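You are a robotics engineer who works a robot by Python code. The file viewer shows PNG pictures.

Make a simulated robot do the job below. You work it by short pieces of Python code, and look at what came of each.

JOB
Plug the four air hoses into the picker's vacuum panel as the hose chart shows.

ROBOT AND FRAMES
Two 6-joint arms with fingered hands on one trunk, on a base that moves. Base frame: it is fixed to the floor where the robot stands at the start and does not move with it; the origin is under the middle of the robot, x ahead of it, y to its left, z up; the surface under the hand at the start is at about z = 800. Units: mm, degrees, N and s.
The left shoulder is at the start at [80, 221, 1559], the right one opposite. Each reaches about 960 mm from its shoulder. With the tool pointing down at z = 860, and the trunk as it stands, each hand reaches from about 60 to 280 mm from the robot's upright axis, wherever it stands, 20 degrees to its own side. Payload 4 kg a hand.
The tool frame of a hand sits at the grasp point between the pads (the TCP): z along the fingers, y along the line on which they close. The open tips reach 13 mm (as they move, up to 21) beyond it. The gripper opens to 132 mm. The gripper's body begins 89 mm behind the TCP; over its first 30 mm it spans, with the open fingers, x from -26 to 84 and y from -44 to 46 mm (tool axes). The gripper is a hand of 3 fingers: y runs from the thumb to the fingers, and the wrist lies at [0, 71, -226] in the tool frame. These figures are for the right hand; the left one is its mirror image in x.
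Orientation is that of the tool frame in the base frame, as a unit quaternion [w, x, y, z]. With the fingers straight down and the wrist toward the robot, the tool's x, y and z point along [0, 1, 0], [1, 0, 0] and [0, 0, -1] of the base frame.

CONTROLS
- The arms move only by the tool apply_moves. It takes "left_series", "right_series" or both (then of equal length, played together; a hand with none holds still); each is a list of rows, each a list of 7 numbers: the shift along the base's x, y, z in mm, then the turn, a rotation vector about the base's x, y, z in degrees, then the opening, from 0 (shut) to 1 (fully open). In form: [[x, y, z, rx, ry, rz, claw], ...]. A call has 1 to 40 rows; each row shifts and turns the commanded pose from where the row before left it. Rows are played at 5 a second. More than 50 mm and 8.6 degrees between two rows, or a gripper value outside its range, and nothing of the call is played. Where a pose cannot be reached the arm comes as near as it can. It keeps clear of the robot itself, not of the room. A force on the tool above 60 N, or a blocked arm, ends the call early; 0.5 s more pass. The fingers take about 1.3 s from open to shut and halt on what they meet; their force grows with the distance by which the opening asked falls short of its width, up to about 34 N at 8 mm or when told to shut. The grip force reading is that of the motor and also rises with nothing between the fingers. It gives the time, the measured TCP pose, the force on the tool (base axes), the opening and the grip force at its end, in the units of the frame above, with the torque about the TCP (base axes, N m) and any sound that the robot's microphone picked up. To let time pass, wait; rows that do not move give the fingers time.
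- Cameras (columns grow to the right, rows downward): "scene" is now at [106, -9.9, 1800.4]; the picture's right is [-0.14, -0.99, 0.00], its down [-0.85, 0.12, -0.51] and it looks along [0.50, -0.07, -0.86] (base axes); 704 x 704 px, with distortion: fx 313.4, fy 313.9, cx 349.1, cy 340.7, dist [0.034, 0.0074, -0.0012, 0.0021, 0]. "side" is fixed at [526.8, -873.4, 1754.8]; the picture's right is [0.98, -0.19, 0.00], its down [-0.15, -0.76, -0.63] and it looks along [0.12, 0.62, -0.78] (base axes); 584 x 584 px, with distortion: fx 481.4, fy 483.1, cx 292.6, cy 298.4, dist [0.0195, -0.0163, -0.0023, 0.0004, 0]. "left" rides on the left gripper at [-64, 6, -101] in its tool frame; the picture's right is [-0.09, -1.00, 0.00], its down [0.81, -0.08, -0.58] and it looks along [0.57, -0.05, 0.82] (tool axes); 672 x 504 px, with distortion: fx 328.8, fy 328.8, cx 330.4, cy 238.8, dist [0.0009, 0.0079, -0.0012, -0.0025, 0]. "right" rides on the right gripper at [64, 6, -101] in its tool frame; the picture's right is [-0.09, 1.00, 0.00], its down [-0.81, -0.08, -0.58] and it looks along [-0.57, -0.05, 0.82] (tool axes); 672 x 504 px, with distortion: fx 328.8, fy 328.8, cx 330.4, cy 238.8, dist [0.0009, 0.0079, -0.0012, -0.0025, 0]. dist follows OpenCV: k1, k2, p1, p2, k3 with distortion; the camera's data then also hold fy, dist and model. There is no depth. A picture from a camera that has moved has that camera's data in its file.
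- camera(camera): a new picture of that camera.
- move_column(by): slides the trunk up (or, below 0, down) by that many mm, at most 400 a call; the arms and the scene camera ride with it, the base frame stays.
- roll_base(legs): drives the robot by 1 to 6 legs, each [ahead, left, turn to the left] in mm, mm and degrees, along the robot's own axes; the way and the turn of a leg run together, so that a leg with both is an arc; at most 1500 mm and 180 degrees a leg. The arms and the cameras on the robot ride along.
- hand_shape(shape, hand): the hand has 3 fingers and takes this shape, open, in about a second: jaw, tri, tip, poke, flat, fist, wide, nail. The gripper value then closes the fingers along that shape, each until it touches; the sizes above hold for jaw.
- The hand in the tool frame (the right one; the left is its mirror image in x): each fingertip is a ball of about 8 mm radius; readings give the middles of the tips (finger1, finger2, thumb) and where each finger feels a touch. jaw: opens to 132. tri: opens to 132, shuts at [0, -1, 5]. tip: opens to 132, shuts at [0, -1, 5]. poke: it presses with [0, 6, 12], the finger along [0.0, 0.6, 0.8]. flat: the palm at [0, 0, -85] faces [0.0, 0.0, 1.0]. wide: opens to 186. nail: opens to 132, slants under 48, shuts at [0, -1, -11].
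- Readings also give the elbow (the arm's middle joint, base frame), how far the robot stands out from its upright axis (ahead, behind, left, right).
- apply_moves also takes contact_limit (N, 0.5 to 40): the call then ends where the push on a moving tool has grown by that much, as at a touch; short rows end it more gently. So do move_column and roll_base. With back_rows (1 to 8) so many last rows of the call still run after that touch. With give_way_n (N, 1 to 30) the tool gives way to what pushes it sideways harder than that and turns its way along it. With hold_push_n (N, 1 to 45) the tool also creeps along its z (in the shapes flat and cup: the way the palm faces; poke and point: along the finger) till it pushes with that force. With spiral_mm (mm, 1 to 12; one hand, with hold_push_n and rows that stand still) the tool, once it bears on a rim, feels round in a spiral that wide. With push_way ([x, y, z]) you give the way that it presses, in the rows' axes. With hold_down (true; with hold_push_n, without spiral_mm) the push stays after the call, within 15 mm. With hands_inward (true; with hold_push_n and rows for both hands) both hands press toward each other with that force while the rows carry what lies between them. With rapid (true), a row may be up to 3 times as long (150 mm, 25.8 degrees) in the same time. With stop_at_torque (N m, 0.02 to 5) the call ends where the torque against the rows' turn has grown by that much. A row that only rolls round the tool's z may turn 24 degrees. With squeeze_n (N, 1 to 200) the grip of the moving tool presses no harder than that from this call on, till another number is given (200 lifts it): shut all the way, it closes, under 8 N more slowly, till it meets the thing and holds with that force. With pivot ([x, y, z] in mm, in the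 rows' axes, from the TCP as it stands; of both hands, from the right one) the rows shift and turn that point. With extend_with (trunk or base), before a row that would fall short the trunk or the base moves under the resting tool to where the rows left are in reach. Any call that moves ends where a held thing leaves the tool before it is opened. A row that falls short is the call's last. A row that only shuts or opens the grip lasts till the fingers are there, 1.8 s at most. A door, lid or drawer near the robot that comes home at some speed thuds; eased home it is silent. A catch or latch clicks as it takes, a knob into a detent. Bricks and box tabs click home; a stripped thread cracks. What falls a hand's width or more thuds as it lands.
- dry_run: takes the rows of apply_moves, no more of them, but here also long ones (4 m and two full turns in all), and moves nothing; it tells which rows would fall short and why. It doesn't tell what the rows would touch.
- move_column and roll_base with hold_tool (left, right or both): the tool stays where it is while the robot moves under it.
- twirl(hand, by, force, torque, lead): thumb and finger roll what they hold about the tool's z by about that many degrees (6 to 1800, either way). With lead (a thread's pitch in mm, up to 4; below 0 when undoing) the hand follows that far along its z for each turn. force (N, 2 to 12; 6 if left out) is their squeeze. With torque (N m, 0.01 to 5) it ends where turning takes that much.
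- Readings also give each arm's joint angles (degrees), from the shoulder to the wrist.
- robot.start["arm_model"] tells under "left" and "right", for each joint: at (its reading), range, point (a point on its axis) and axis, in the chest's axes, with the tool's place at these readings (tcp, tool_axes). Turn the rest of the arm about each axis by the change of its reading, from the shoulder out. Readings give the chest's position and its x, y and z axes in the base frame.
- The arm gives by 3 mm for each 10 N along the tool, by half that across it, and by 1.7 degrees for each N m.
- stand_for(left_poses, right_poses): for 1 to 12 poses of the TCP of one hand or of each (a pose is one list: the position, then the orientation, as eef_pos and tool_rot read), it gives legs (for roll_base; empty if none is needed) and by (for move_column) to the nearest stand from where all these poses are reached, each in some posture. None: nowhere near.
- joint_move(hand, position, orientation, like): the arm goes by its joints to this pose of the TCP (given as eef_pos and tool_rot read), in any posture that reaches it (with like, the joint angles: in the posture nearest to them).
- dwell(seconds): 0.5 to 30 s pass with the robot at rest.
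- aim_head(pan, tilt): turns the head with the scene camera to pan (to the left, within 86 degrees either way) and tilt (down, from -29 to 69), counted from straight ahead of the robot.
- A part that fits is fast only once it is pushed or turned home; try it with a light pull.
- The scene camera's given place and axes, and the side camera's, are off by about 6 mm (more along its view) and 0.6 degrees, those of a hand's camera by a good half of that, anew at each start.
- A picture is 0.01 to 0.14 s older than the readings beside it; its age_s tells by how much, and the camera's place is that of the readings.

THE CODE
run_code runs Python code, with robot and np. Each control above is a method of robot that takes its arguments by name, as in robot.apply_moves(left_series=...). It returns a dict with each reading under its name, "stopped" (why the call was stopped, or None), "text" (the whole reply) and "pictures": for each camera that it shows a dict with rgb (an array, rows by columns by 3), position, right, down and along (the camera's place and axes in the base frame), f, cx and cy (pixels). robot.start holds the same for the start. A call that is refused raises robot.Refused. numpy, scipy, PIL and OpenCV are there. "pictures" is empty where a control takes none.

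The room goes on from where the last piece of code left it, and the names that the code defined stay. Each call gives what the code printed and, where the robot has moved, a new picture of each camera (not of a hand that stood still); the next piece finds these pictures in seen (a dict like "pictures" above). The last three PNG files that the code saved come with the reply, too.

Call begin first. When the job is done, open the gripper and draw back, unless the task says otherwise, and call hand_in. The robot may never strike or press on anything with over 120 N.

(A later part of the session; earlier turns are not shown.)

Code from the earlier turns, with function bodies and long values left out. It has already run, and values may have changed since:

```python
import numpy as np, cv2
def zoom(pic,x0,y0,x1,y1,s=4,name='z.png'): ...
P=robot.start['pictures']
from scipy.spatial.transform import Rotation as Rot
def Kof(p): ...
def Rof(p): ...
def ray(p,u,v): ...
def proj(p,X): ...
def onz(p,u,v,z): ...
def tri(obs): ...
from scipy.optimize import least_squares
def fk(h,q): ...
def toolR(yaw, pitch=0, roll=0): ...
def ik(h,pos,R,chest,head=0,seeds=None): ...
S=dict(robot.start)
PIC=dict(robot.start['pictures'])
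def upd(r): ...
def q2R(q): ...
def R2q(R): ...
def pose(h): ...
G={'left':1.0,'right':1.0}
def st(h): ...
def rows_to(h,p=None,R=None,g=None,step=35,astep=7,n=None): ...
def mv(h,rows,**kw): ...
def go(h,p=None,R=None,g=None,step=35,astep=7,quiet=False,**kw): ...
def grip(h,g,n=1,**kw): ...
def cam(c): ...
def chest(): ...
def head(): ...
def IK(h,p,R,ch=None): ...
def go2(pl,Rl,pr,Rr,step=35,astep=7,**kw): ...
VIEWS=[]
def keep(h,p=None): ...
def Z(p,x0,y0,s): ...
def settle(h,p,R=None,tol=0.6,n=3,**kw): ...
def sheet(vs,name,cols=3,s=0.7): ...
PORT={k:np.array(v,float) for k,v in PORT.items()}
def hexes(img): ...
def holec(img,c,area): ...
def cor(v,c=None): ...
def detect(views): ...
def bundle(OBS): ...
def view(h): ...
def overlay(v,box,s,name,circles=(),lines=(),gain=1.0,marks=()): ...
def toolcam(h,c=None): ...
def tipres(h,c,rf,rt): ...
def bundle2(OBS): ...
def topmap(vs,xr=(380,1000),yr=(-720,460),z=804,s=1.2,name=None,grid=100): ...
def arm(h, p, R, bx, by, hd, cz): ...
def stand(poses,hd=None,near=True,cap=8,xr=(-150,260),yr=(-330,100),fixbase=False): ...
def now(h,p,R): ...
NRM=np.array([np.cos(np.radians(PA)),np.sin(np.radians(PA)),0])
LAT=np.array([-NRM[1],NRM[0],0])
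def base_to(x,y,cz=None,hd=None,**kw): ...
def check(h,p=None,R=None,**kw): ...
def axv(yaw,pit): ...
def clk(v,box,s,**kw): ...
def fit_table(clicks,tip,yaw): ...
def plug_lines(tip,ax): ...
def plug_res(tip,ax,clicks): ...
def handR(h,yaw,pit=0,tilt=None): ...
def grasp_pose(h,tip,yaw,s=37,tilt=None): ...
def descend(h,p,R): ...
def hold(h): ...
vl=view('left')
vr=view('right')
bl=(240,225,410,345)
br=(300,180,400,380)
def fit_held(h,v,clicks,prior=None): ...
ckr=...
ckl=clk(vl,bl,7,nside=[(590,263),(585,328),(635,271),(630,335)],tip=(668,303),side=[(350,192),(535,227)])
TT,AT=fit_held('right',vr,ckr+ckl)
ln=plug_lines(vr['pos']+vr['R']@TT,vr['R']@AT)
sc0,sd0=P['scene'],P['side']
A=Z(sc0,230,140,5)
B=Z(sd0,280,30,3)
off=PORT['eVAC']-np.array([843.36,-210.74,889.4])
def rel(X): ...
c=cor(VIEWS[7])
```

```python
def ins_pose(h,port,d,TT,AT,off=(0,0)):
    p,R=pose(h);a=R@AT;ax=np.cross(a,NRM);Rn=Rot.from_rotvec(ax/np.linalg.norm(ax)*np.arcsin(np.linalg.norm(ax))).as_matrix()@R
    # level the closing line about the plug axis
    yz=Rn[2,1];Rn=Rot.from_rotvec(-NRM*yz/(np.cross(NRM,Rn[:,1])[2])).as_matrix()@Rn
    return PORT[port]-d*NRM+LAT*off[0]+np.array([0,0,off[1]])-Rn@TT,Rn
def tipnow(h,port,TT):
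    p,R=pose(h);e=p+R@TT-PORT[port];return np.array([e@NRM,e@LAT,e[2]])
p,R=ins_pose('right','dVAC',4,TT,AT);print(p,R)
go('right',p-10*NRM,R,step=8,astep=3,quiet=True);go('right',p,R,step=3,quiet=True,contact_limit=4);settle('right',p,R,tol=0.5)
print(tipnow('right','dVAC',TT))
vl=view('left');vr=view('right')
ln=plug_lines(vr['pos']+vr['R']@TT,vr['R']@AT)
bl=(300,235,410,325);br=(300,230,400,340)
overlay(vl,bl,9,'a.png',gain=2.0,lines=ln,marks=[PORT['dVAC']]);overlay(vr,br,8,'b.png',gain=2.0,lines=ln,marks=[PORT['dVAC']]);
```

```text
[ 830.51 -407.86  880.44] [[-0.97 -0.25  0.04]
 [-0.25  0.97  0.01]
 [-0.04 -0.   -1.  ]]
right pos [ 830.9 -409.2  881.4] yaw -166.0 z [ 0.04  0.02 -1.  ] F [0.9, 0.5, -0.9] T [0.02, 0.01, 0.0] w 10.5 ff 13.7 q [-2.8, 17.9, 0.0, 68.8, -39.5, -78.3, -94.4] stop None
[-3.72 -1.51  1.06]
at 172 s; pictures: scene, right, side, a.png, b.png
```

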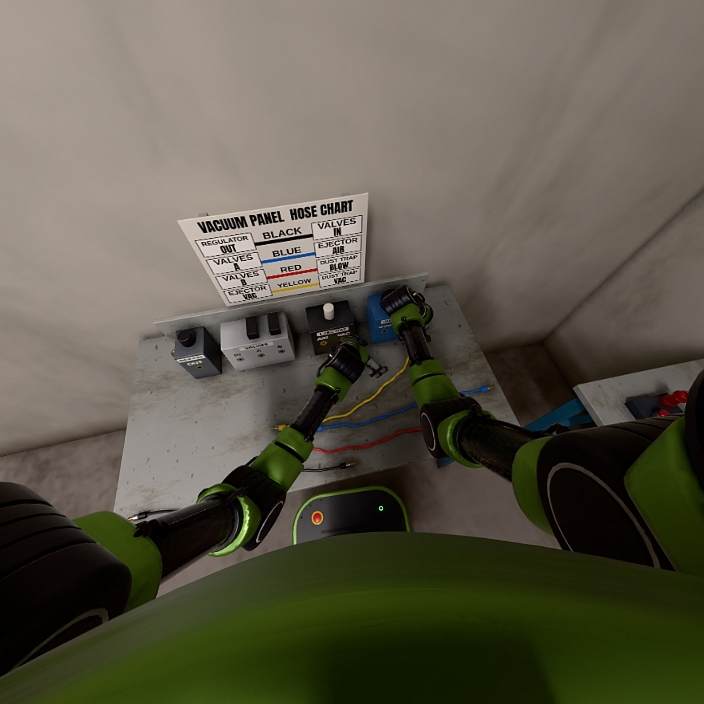

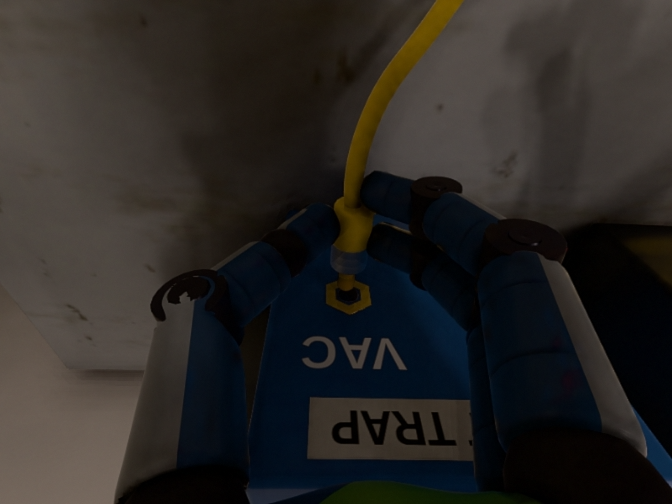

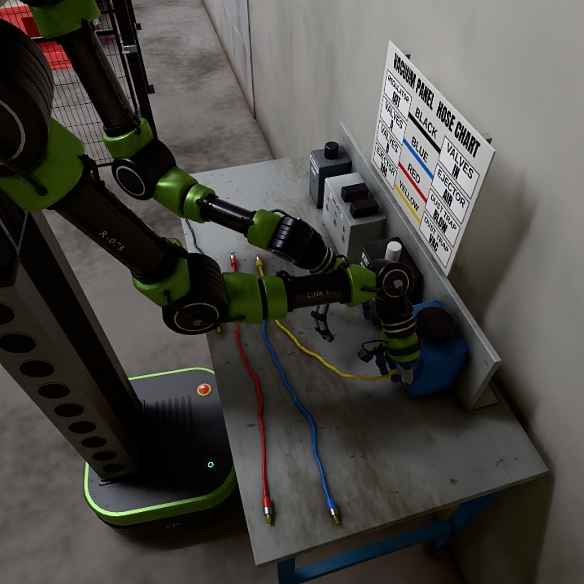

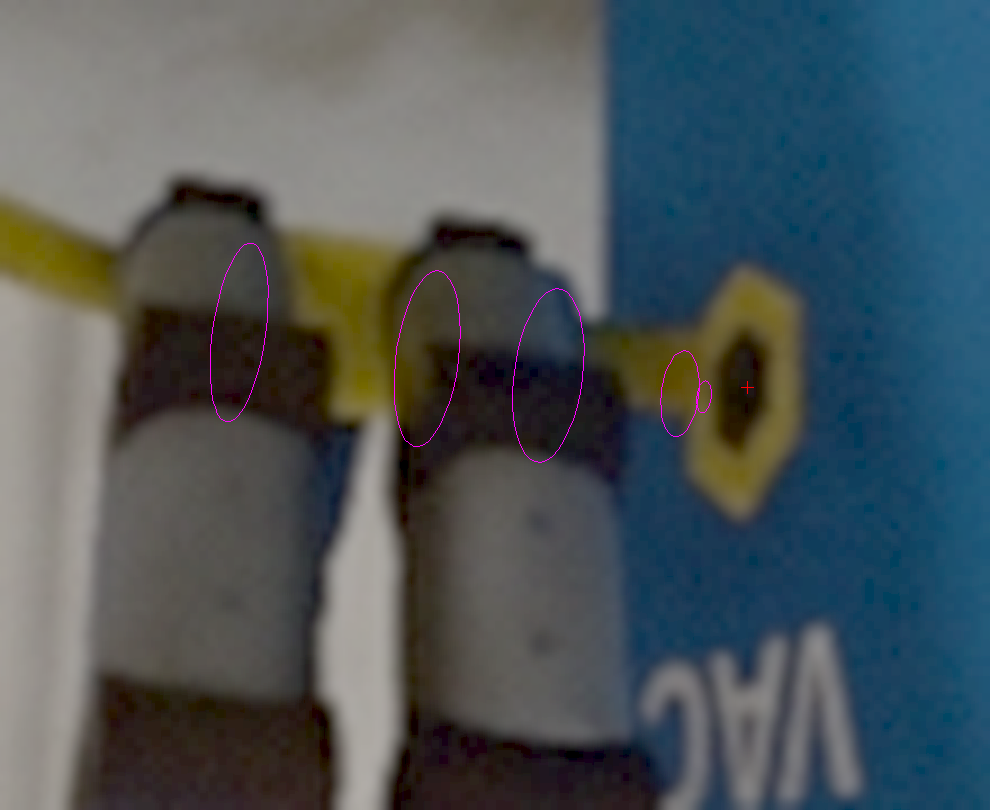

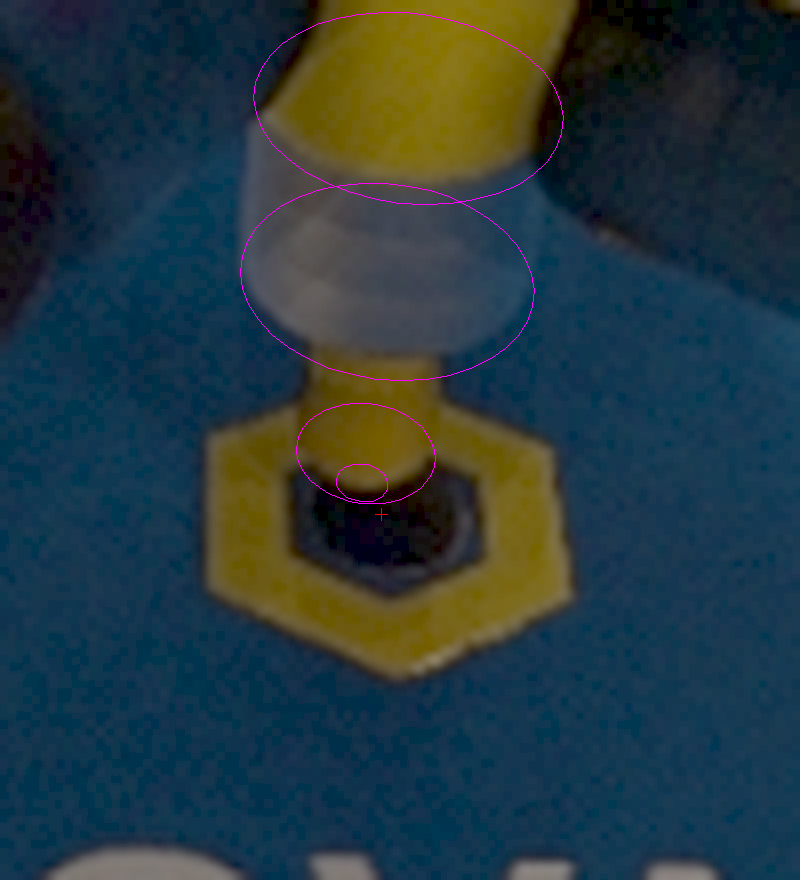

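```python
def shift(h,n=0,l=0,z=0,k=1,**kw):
    d=(NRM*n+LAT*l+np.array([0,0,z]))/k
    return mv(h,[[*map(float,d),0,0,0,G[h]]]*k,**kw)
def rep(h,port,TT):
    F=np.array(S.get(h+'_mean force') or S[h+'_contact_force']);F0=np.array(S[h+'_contact_force'])
    print('tip n,l,z',tipnow(h,port,TT),'F n,l,z',np.array([F0@NRM,F0@LAT,F0[2]]),'T',S[h+'_torque'],'w',S[h+'_grip_width'],'ff',S[h+'_finger_force'],'|',S['stopped'],[ (k,v) for k,v in LAST.items() if 'sound' in k or 'heard' in k])
LAST={}
def upd(r):
    for k in [k for k in S if k.endswith('_touch') or 'mean force' in k]:
        if 't' in r and 'left_eef_pos' in r: S.pop(k)
    S.update({k:v for k,v in r.items() if k!='pictures'}); PIC.update(r.get('pictures') or {})
    if 'left_eef_pos' in r:
        LAST.clear();LAST.update(r)
        for ln_ in r['text'].split('\n'):
            if any(w in ln_.lower() for w in ('sound','click','thud','heard','spiral')): print('>>',ln_)
    return r
shift('right',0,1.3,0.8);upd(robot.dwell(seconds=0.5));rep('right','dVAC',TT)
for i in range(5):
    shift('right',3,k=3,contact_limit=5);rep('right','dVAC',TT)
    if S['stopped']: break
upd(robot.dwell(seconds=0.5));rep('right','dVAC',TT);hold('right')
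vl=view('left');vr=view('right')
overlay(vl,bl,8,'a.png',gain=2.0,marks=[PORT['dVAC']]);overlay(vr,(290,170,410,320),6,'b.png',gain=2.0,marks=[PORT['dVAC']]);
```

```text
tip n,l,z [-6.41 -0.19 -0.14] F n,l,z [ 0.6  -0.06 -0.1 ] T [0.0, -0.01, 0.01] w 10.4 ff 14.3 | None []
tip n,l,z [-1.48 -0.18 -1.14] F n,l,z [ 0.91  0.01 -1.  ] T [0.02, -0.04, -0.01] w 10.4 ff 13.9 | None []
tip n,l,z [-0.47 -1.08 -0.74] F n,l,z [0.63 0.24 0.5 ] T [0.0, 0.01, 0.0] w 10.4 ff 14.2 | None []
tip n,l,z [ 3.31 -0.65 -0.16] F n,l,z [-0.26  0.43  0.  ] T [0.01, -0.04, -0.03] w 10.2 ff 13.5 | None []
tip n,l,z [ 5.35 -0.33  0.36] F n,l,z [-4.65  0.77  1.3 ] T [0.03, 0.0, 0.05] w 10.9 ff 20.1 | None []
tip n,l,z [ 8.79  0.76 -0.54] F n,l,z [-4.21 -0.89  1.7 ] T [-0.03, -0.01, 0.0] w 10.8 ff 20.1 | None []
tip n,l,z [ 8.86  0.62 -0.14] F n,l,z [-3.75 -0.33  2.  ] T [0.0, -0.01, 0.0] w 10.8 ff 20.4 | None []
w 10.8 ff 20.4 tips [[11.7, 15.5, 6.1], [-11.6, 15.7, 5.0], [-0.1, -8.7, 1.7]] touch [[6.0, 13.0, 5.5], [-10.4, 12.1, 5.4], [-0.3, -4.0, 4.4]] stop None
at 178 s; pictures: scene, right, side, a.png, b.png
```

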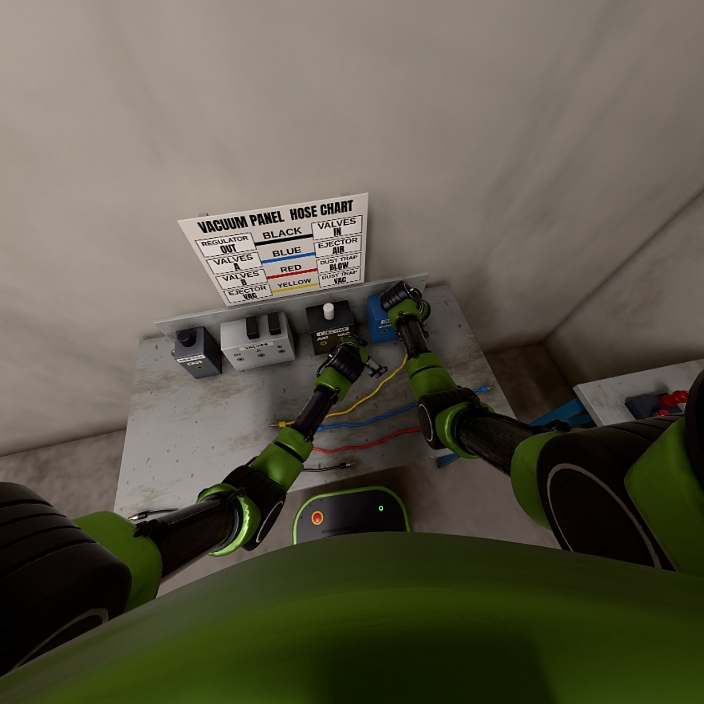

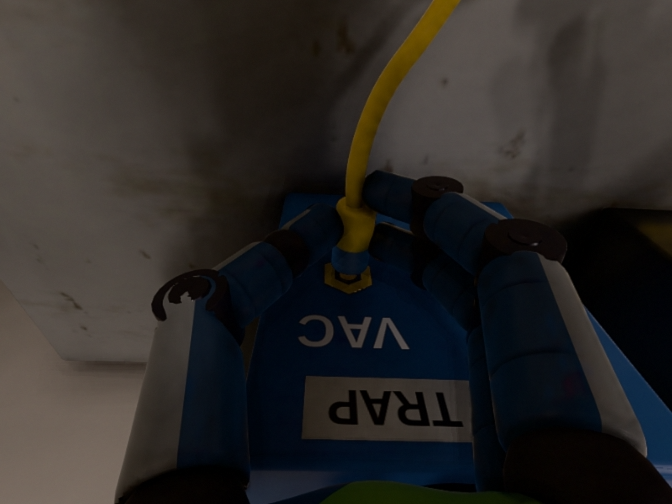

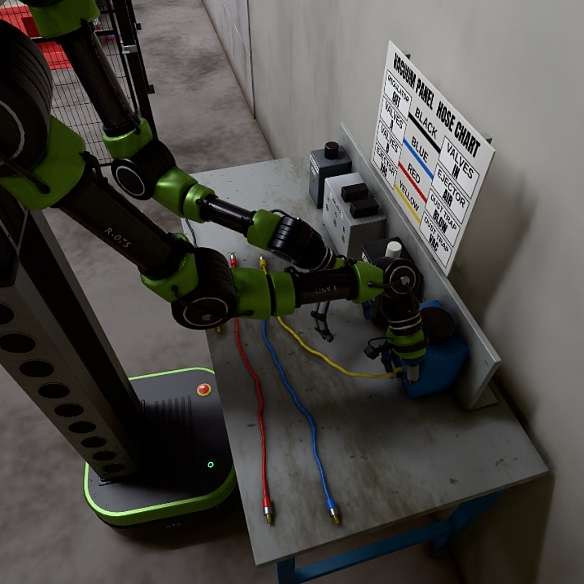

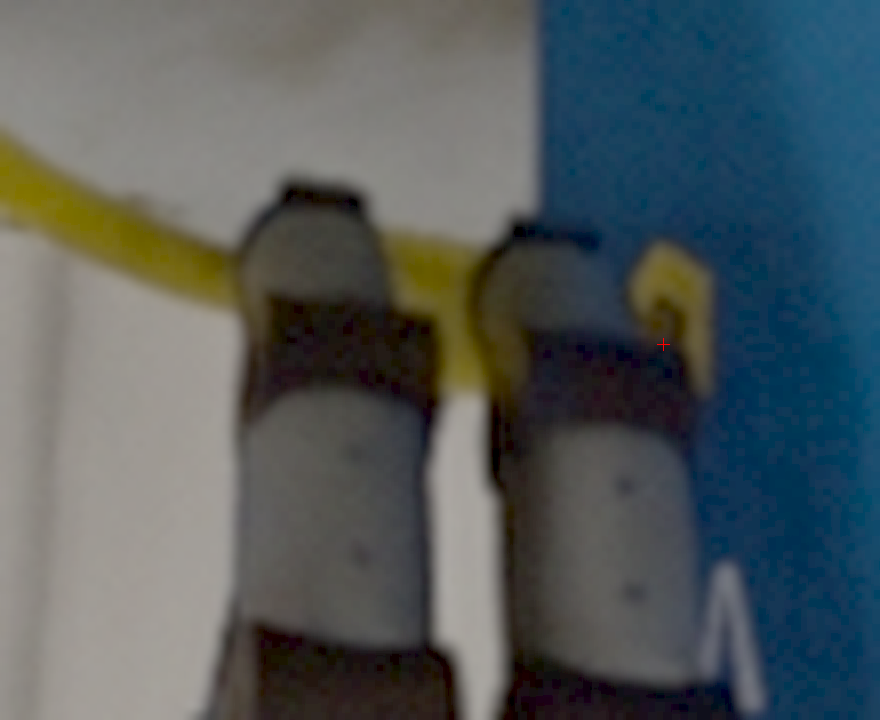

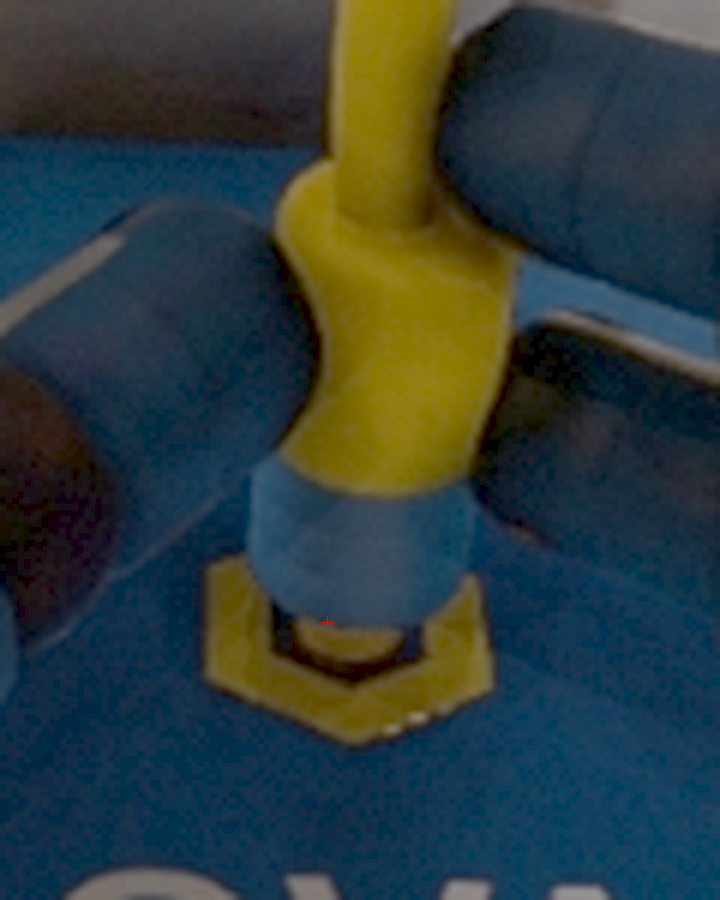

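```python
for i in range(8):
    shift('right',2,k=2,contact_limit=12);rep('right','dVAC',TT)
    F=-np.array(S['right_contact_force'])@NRM
    if S['stopped'] or F>20 or 'click' in LAST['text']: break
upd(robot.dwell(seconds=0.5));rep('right','dVAC',TT);hold('right')
vl=view('left');vr=view('right')
overlay(vl,bl,8,'a.png',gain=2.0,marks=[PORT['dVAC']]);overlay(vr,(290,170,410,320),6,'b.png',gain=2.0,marks=[PORT['dVAC']]);
```

```text
tip n,l,z [10.16 -0.59 -0.04] F n,l,z [-6.72 -0.84  2.7 ] T [0.03, -0.03, -0.02] w 10.8 ff 20.1 | None []
tip n,l,z [ 9.86  0.61 -1.52] F n,l,z [-9.21  0.32  1.9 ] T [0.0, -0.02, 0.04] w 10.8 ff 19.5 | None []
tip n,l,z [11.9  -1.   -0.19] F n,l,z [-11.04  -0.91   2.5 ] T [0.03, -0.01, 0.03] w 10.8 ff 20.2 | None []
tip n,l,z [12.66 -0.92 -0.94] F n,l,z [-13.49   0.74   2.7 ] T [0.02, 0.0, 0.06] w 10.8 ff 20.0 | None []
>> heard: snap
tip n,l,z [15.54 -0.2  -0.84] F n,l,z [-12.09   0.7    4.2 ] T [0.04, 0.02, 0.08] w 10.7 ff 20.1 | None [('heard', 'snap')]
tip n,l,z [15.75 -0.13 -0.75] F n,l,z [-15.8   -1.24   3.9 ] T [0.0, 0.02, 0.09] w 10.7 ff 19.8 | None []
tip n,l,z [15.83 -0.24 -0.93] F n,l,z [-18.6    0.95   4.9 ] T [0.02, 0.03, 0.14] w 10.7 ff 19.9 | None []
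tip n,l,z [15.93 -0.15 -0.8 ] F n,l,z [-21.12   0.8    4.4 ] T [-0.01, 0.06, 0.14] w 10.7 ff 20.0 | None []
tip n,l,z [16.   -0.15 -0.85] F n,l,z [-21.44   0.63   5.2 ] T [0.02, 0.04, 0.14] w 10.7 ff 20.4 | None []
w 10.7 ff 20.4 tips [[11.7, 15.5, 6.1], [-11.6, 15.7, 5.0], [-0.1, -8.7, 1.7]] touch [[6.3, 14.1, 5.8], [-10.9, 10.8, 4.5], [-0.6, -3.9, 3.8]] stop None
at 185 s; pictures: scene, right, side, a.png, b.png
```

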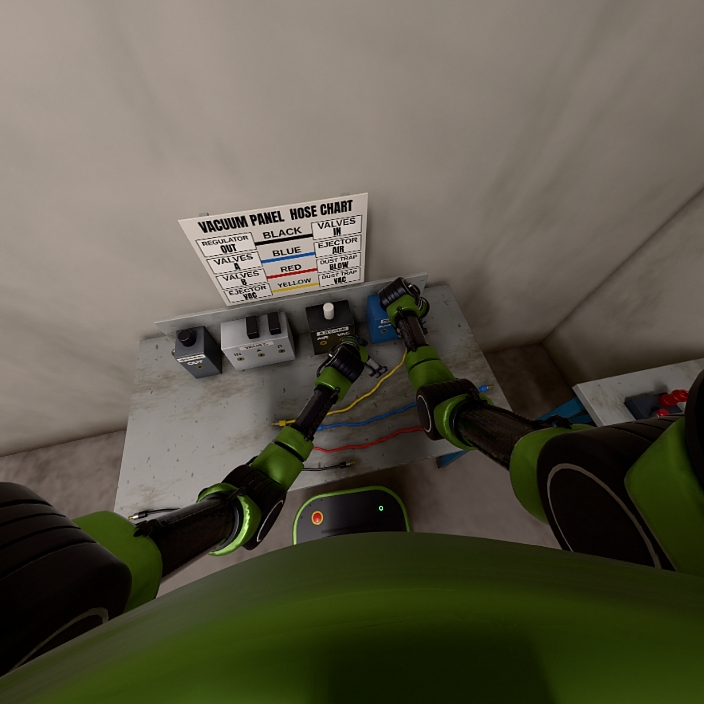

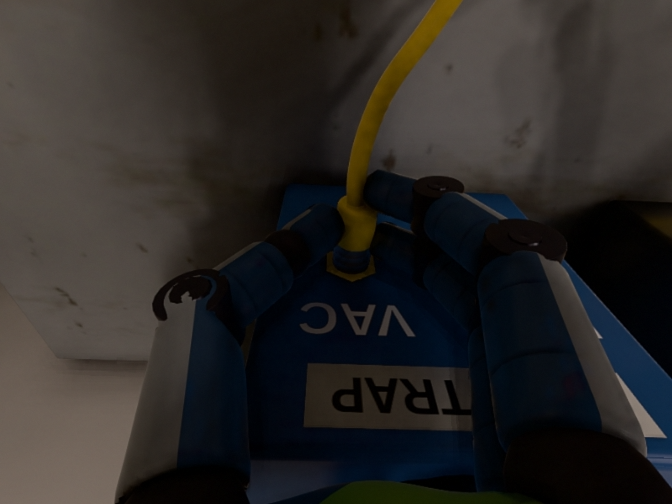

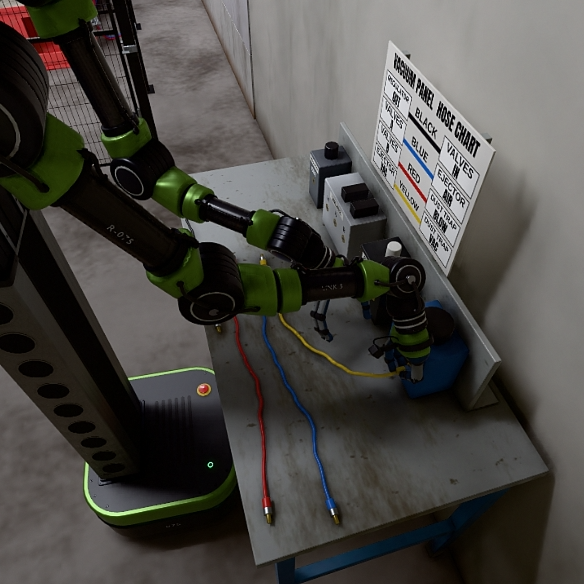

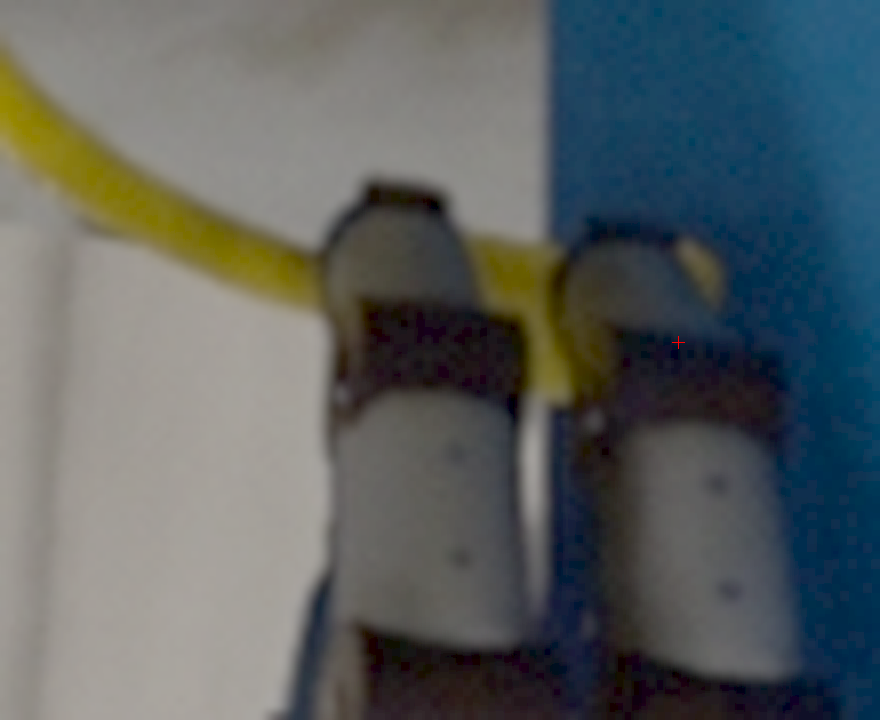

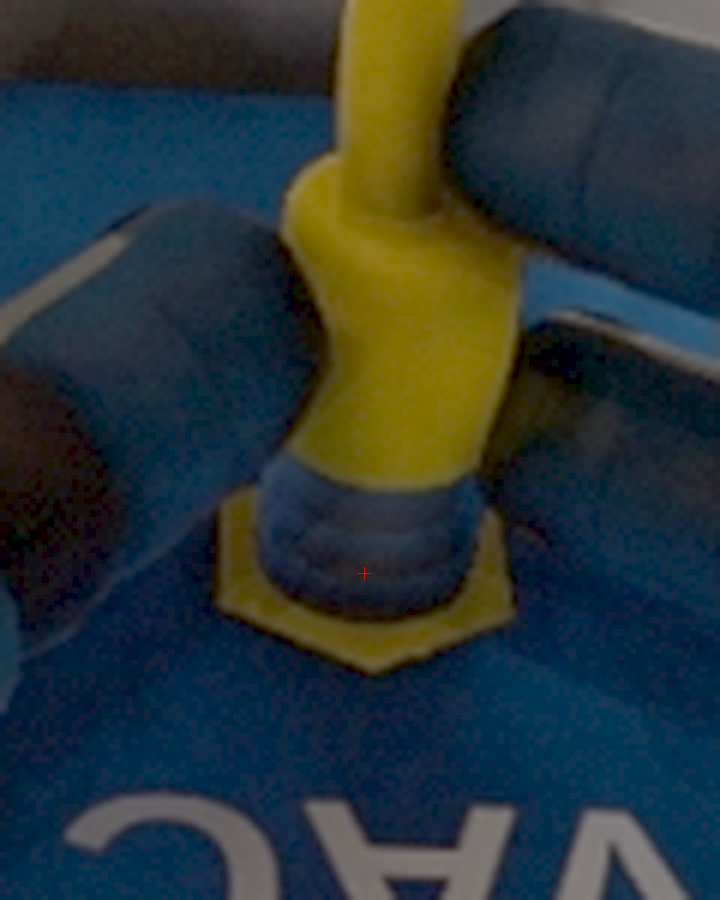

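```python
def Fn(h): return -np.array(S[h+'_contact_force'])@NRM
def pull_test(h,port,TT,target=-4.5):
    for i in range(16):
        F=Fn(h)
        if F<target+1: break
        d=float(np.clip((F-target)/2.2,1,5));shift(h,-d,k=2);upd(robot.dwell(seconds=0.5));rep(h,port,TT)
        if tipnow(h,port,TT)[0]<11: print('COMING OUT');break
pull_test('right','dVAC',TT)
```

```text
tip n,l,z [15.64 -0.11 -0.62] F n,l,z [-13.31  -0.48   3.9 ] T [0.03, 0.0, 0.07] w 10.7 ff 19.2 | None []
tip n,l,z [15.32 -0.06 -0.04] F n,l,z [-2.96 -1.51  2.2 ] T [0.02, -0.02, 0.03] w 10.7 ff 19.9 | None []
tip n,l,z [15.02 -0.4   0.11] F n,l,z [ 3.71 -1.07 -0.3 ] T [-0.02, -0.03, -0.05] w 10.5 ff 19.5 | None []
at 189 s; pictures: scene, side
```

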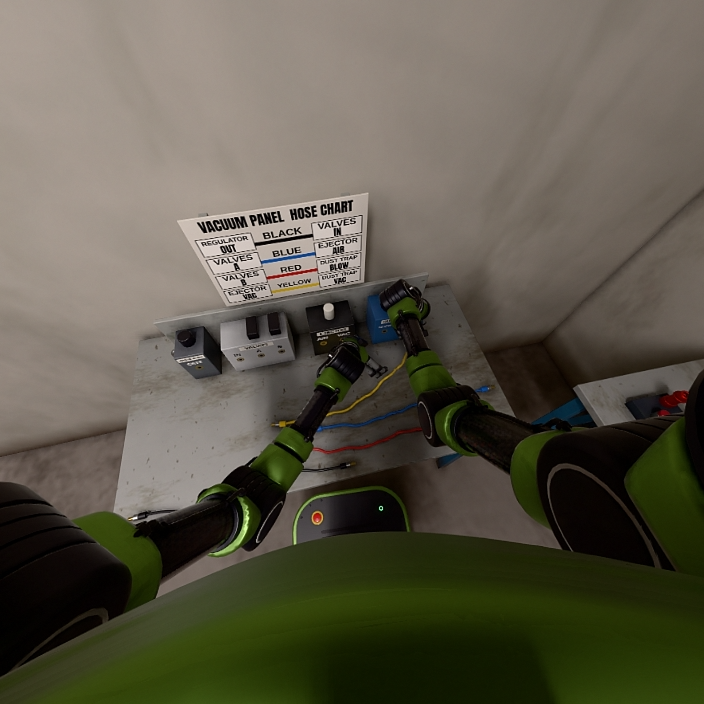

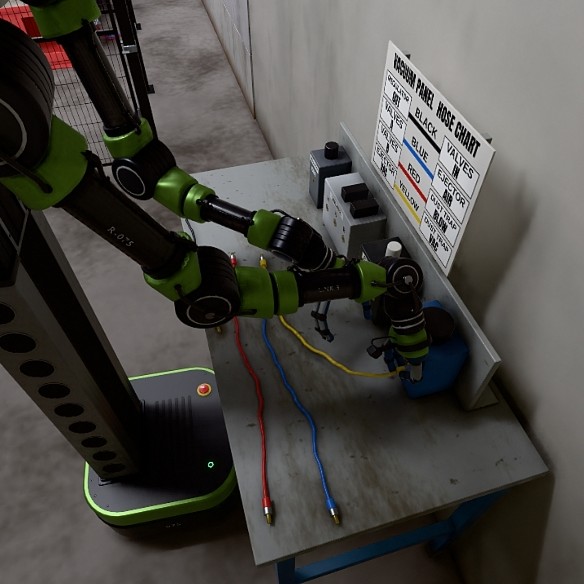

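```python
def release(h,port,TT):
    shift(h,6,k=2);upd(robot.dwell(seconds=0.5));rep(h,port,TT)
    F=Fn(h);shift(h,-float(np.clip((F-1)/1.8,0,6)),k=2);rep(h,port,TT)
    grip(h,0.26,2);st(h)
    shift(h,-10,0,22,k=3,contact_limit=6);shift(h,-40,0,15,k=3);st(h)
release('right','dVAC',TT)
upd(robot.dwell(seconds=0.5))
vl=view('left');vr=view('right')
overlay(vl,(300,225,420,325),8,'a.png',gain=2.0,lines=plug_lines(PORT['dVAC']+16*NRM,NRM));
go('left',[690,-50,930],toolR(-30,30),quiet=True)
go('left',[640,150,930],toolR(5,25))
```

```text
tip n,l,z [15.34 -0.55  0.11] F n,l,z [-7.79 -0.53  0.9 ] T [-0.02, 0.04, 0.04] w 11.2 ff 20.0 | None []
tip n,l,z [15.08 -0.52  0.34] F n,l,z [-1.09  0.11  2.1 ] T [0.02, -0.03, 0.05] w 11.6 ff 20.0 | None []
right pos [ 849.4 -407.1  879.5] yaw -166.0 z [ 0.04  0.01 -1.  ] F [0.0, 0.3, 0.6] T [-0.02, 0.03, 0.0] w 35.0 ff 0.0 q [-3.1, 21.6, 0.0, 63.2, -40.2, -77.2, -92.9] stop None
right pos [ 797.  -409.9  916.7] yaw -166.0 z [ 0.04  0.01 -1.  ] F [0.3, 0.3, -0.2] T [-0.02, 0.02, 0.01] w 34.6 ff 0.2 q [-3.0, 11.8, 0.0, 83.3, -39.1, -85.1, -99.7] stop None
left pos [641.7 148.6 929. ] yaw 5.0 z [ 0.42  0.04 -0.91] F [-0.1, 0.0, -1.3] T [0.02, 0.02, -0.04] w 92.0 ff 0.0 q [-0.6, -21.2, 0.0, 115.3, -43.2, -77.7, -72.3] stop None
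at 199 s; pictures: scene, right, left, side, a.png
```

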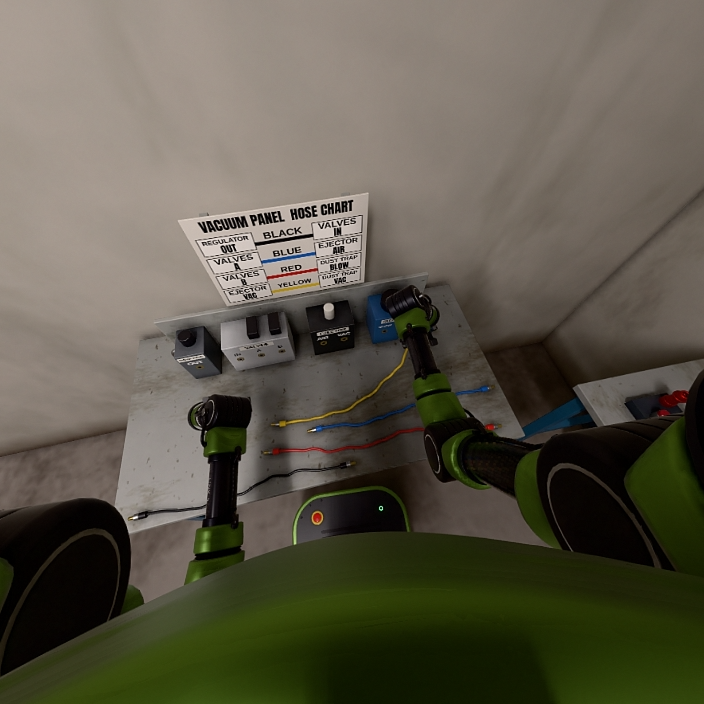

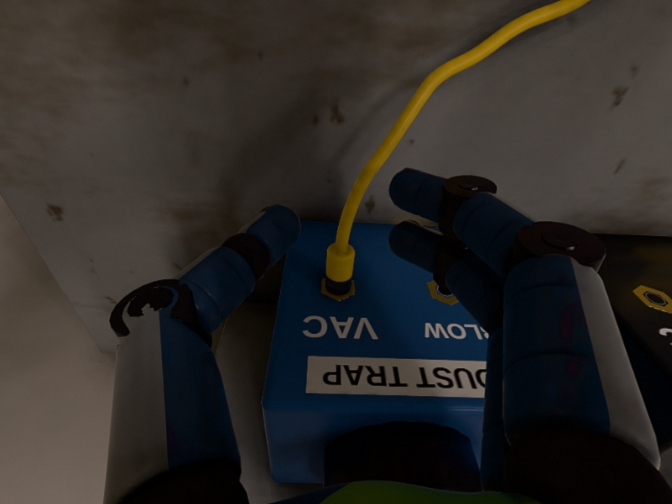

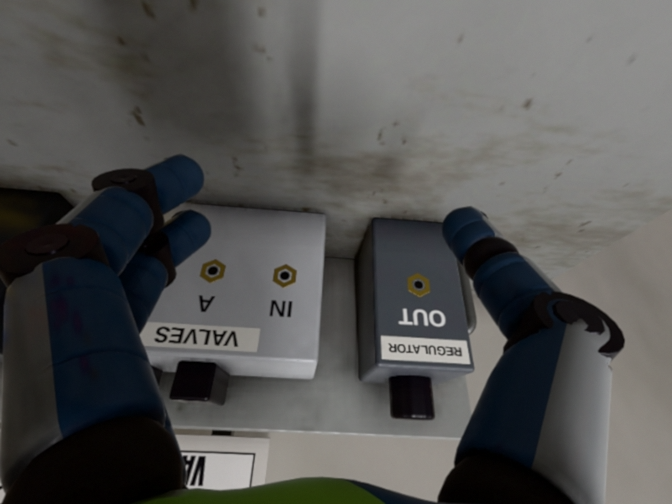

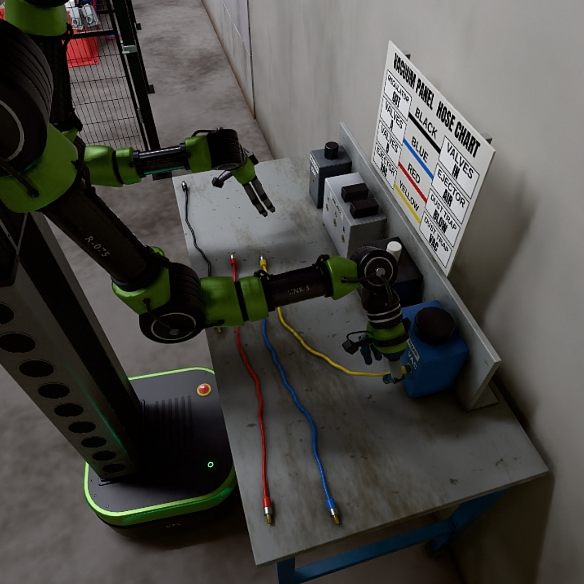

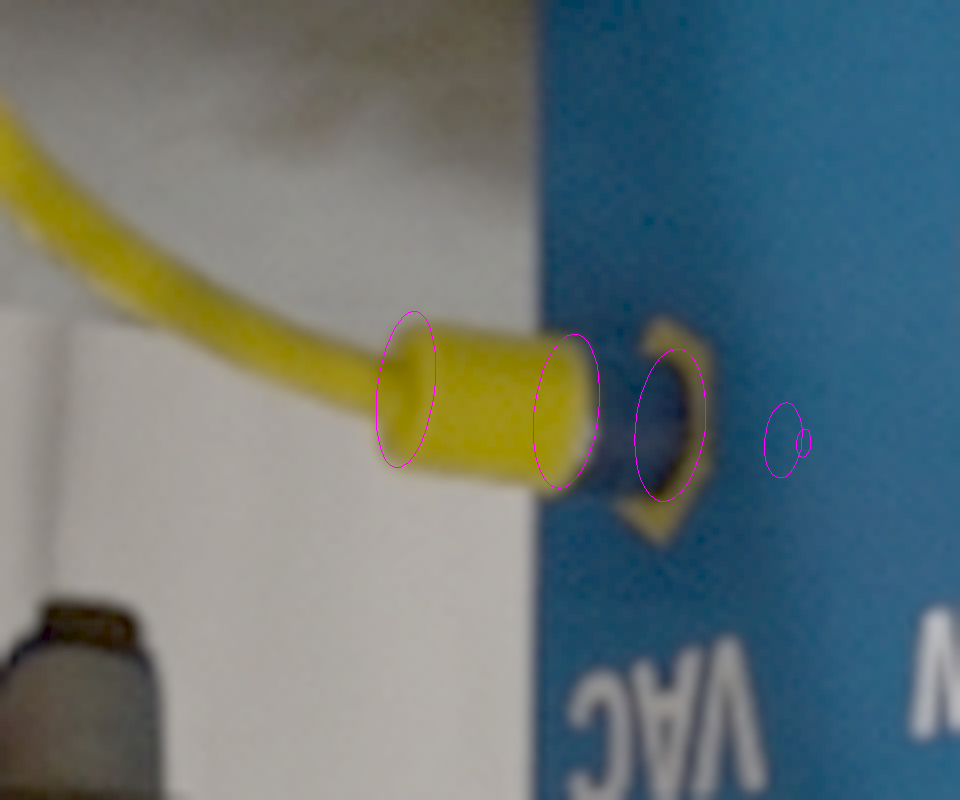

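```python
def scmap(xr=(380,900),yr=(-720,460),s=1.2,name='a.png',grid=50):
    c=dict(cam('scene'));c['position']=c['position']+np.array([-1,16,0]);topmap([c],xr,yr,z=806,s=s,name=name,grid=grid)
scmap((500,760),(-200,160),3.5)
stand([('left',[622,20,815],toolR(97,1))]);stand([('left',[622,20,835],toolR(97,1)),('left',PORT['eVAC']-22*NRM,toolR(-3,2))]);
```

```text
stand 230.0 -150.0 0.4 1570.0 margin 8.2 [[8.0, -7.0, 7.0, 61.0, 107.0]]
stand 250.0 -330.0 0.4 1580.0 margin 6.3 [[6.0, 20.0, 7.0, 64.0, 109.0], [7.0, -18.0, 30.0, 36.0, 79.0]]
at 199 s; pictures: a.png
```

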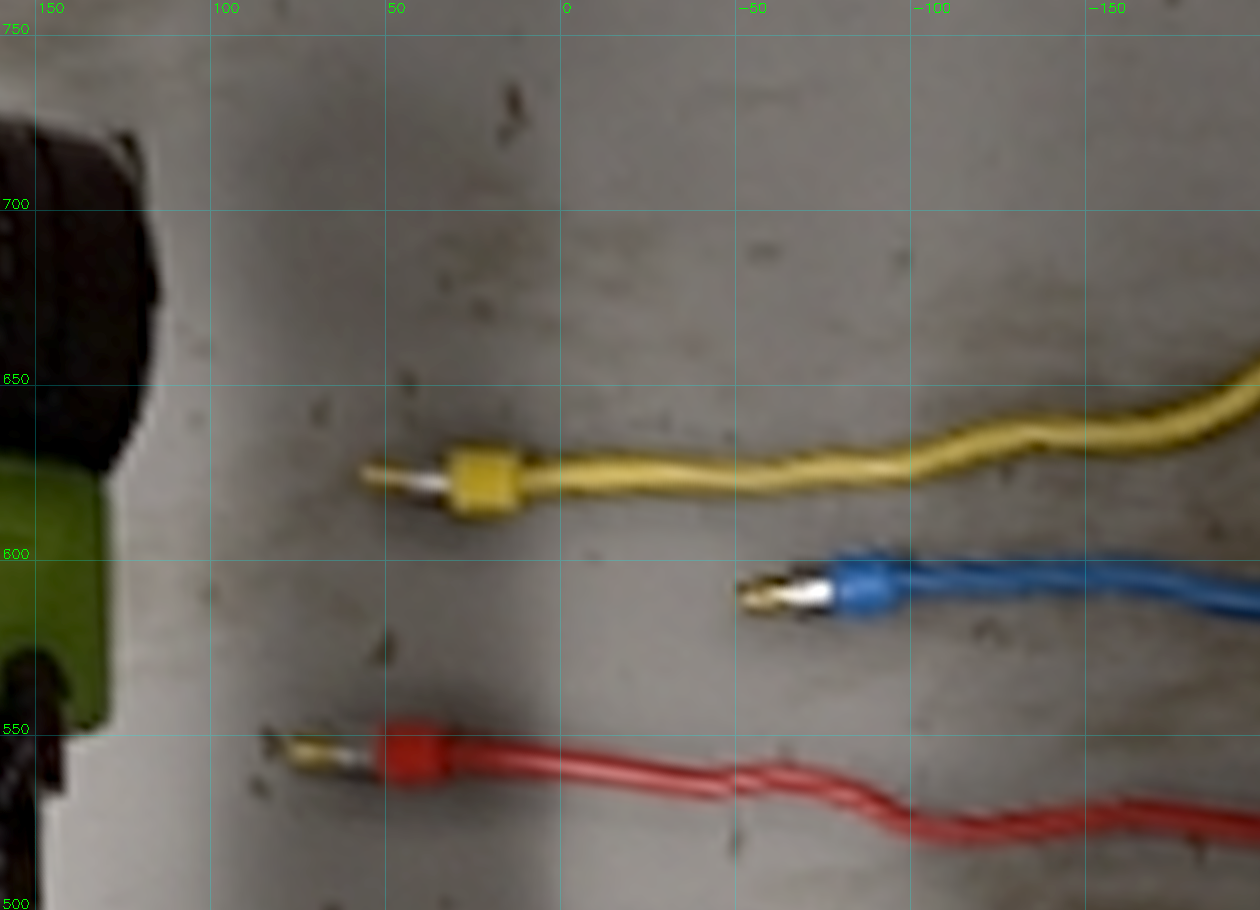

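```python
stand([('left',PORT['eVAC']-22*NRM+[0,0,7],toolR(-3,2))],fixbase=True)
stand([('left',[622,20,836],toolR(89,1))],fixbase=True)
stand([('left',[622,20,836],toolR(89,1))])
go('right',[720,-440,930],toolR(185,-25),quiet=True)
```

```text
stand 228.3 -152.7 0.4 1445.0 margin 8.4 [[8.0, -34.0, 43.0, 39.0, 100.0]]
stand 228.3 -152.7 0.4 1580.0 margin 5.3 [[5.0, -8.0, 7.0, 63.0, 110.0]]
stand 190.0 -130.0 0.4 1580.0 margin 8.2 [[8.0, -11.0, 15.0, 53.0, 107.0]]
at 201 s; pictures: scene, right, side
```

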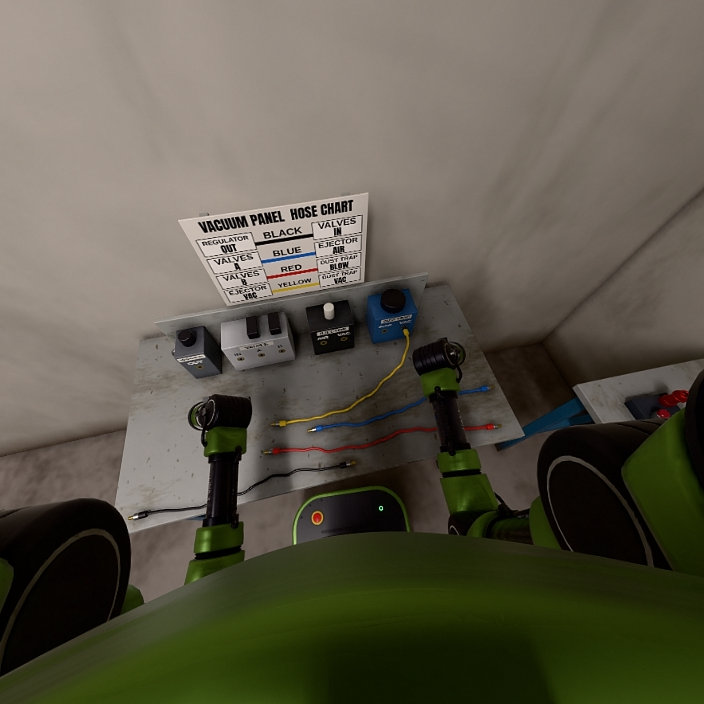

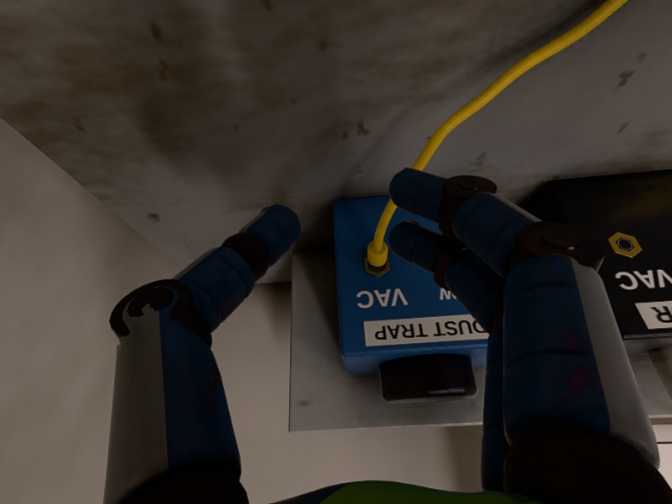

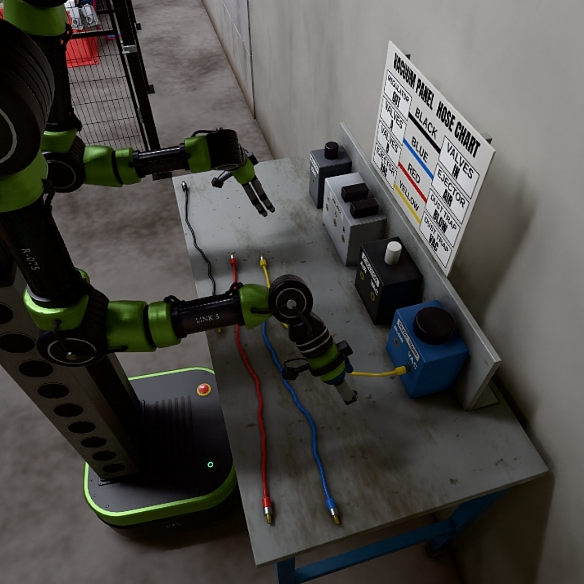

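```python
base_to(228.3,-152.7,1578)
def hover(h,tip,yaw,z=834,pre=None):
    p,R=grasp_pose(h,np.array([tip[0],tip[1],808.]),yaw,s=36);p[2]=z
    p0,R0=pose(h)
    G[h]=0.28
    Rm=Rot.from_rotvec(Rot.from_matrix(R@R0.T).as_rotvec()*0.3).as_matrix()@R0
    if check(h,p+[0,0,12],Rm): go(h,p+[0,0,12],Rm,quiet=True)
    else: return
    if check(h,p,R): go(h,p,R,quiet=True)
    upd(robot.dwell(seconds=0.6));st(h)
    v=view(h);bx=(260,120,410,280) if h=='left' else (275,120,425,280)
    overlay(v,bx,6,'a.png',gain=1.6);return v,bx
v,box=hover('left',(623,57),89)
```

```text
base [228.3, -152.7, 0.4] [229.8, -151.0, 1577.5] None
every row is in reach
every row is in reach
left pos [623.6  23.7 835.6] yaw 89.0 z [ 0.    0.01 -1.  ] F [-1.8, 0.0, 0.2] T [-0.02, 0.01, -0.01] w 37.3 ff 0.1 q [-8.0, 6.1, 0.0, 64.7, 4.0, -110.4, 6.9] stop None
at 207 s; pictures: scene, right, left, side, a.png
```

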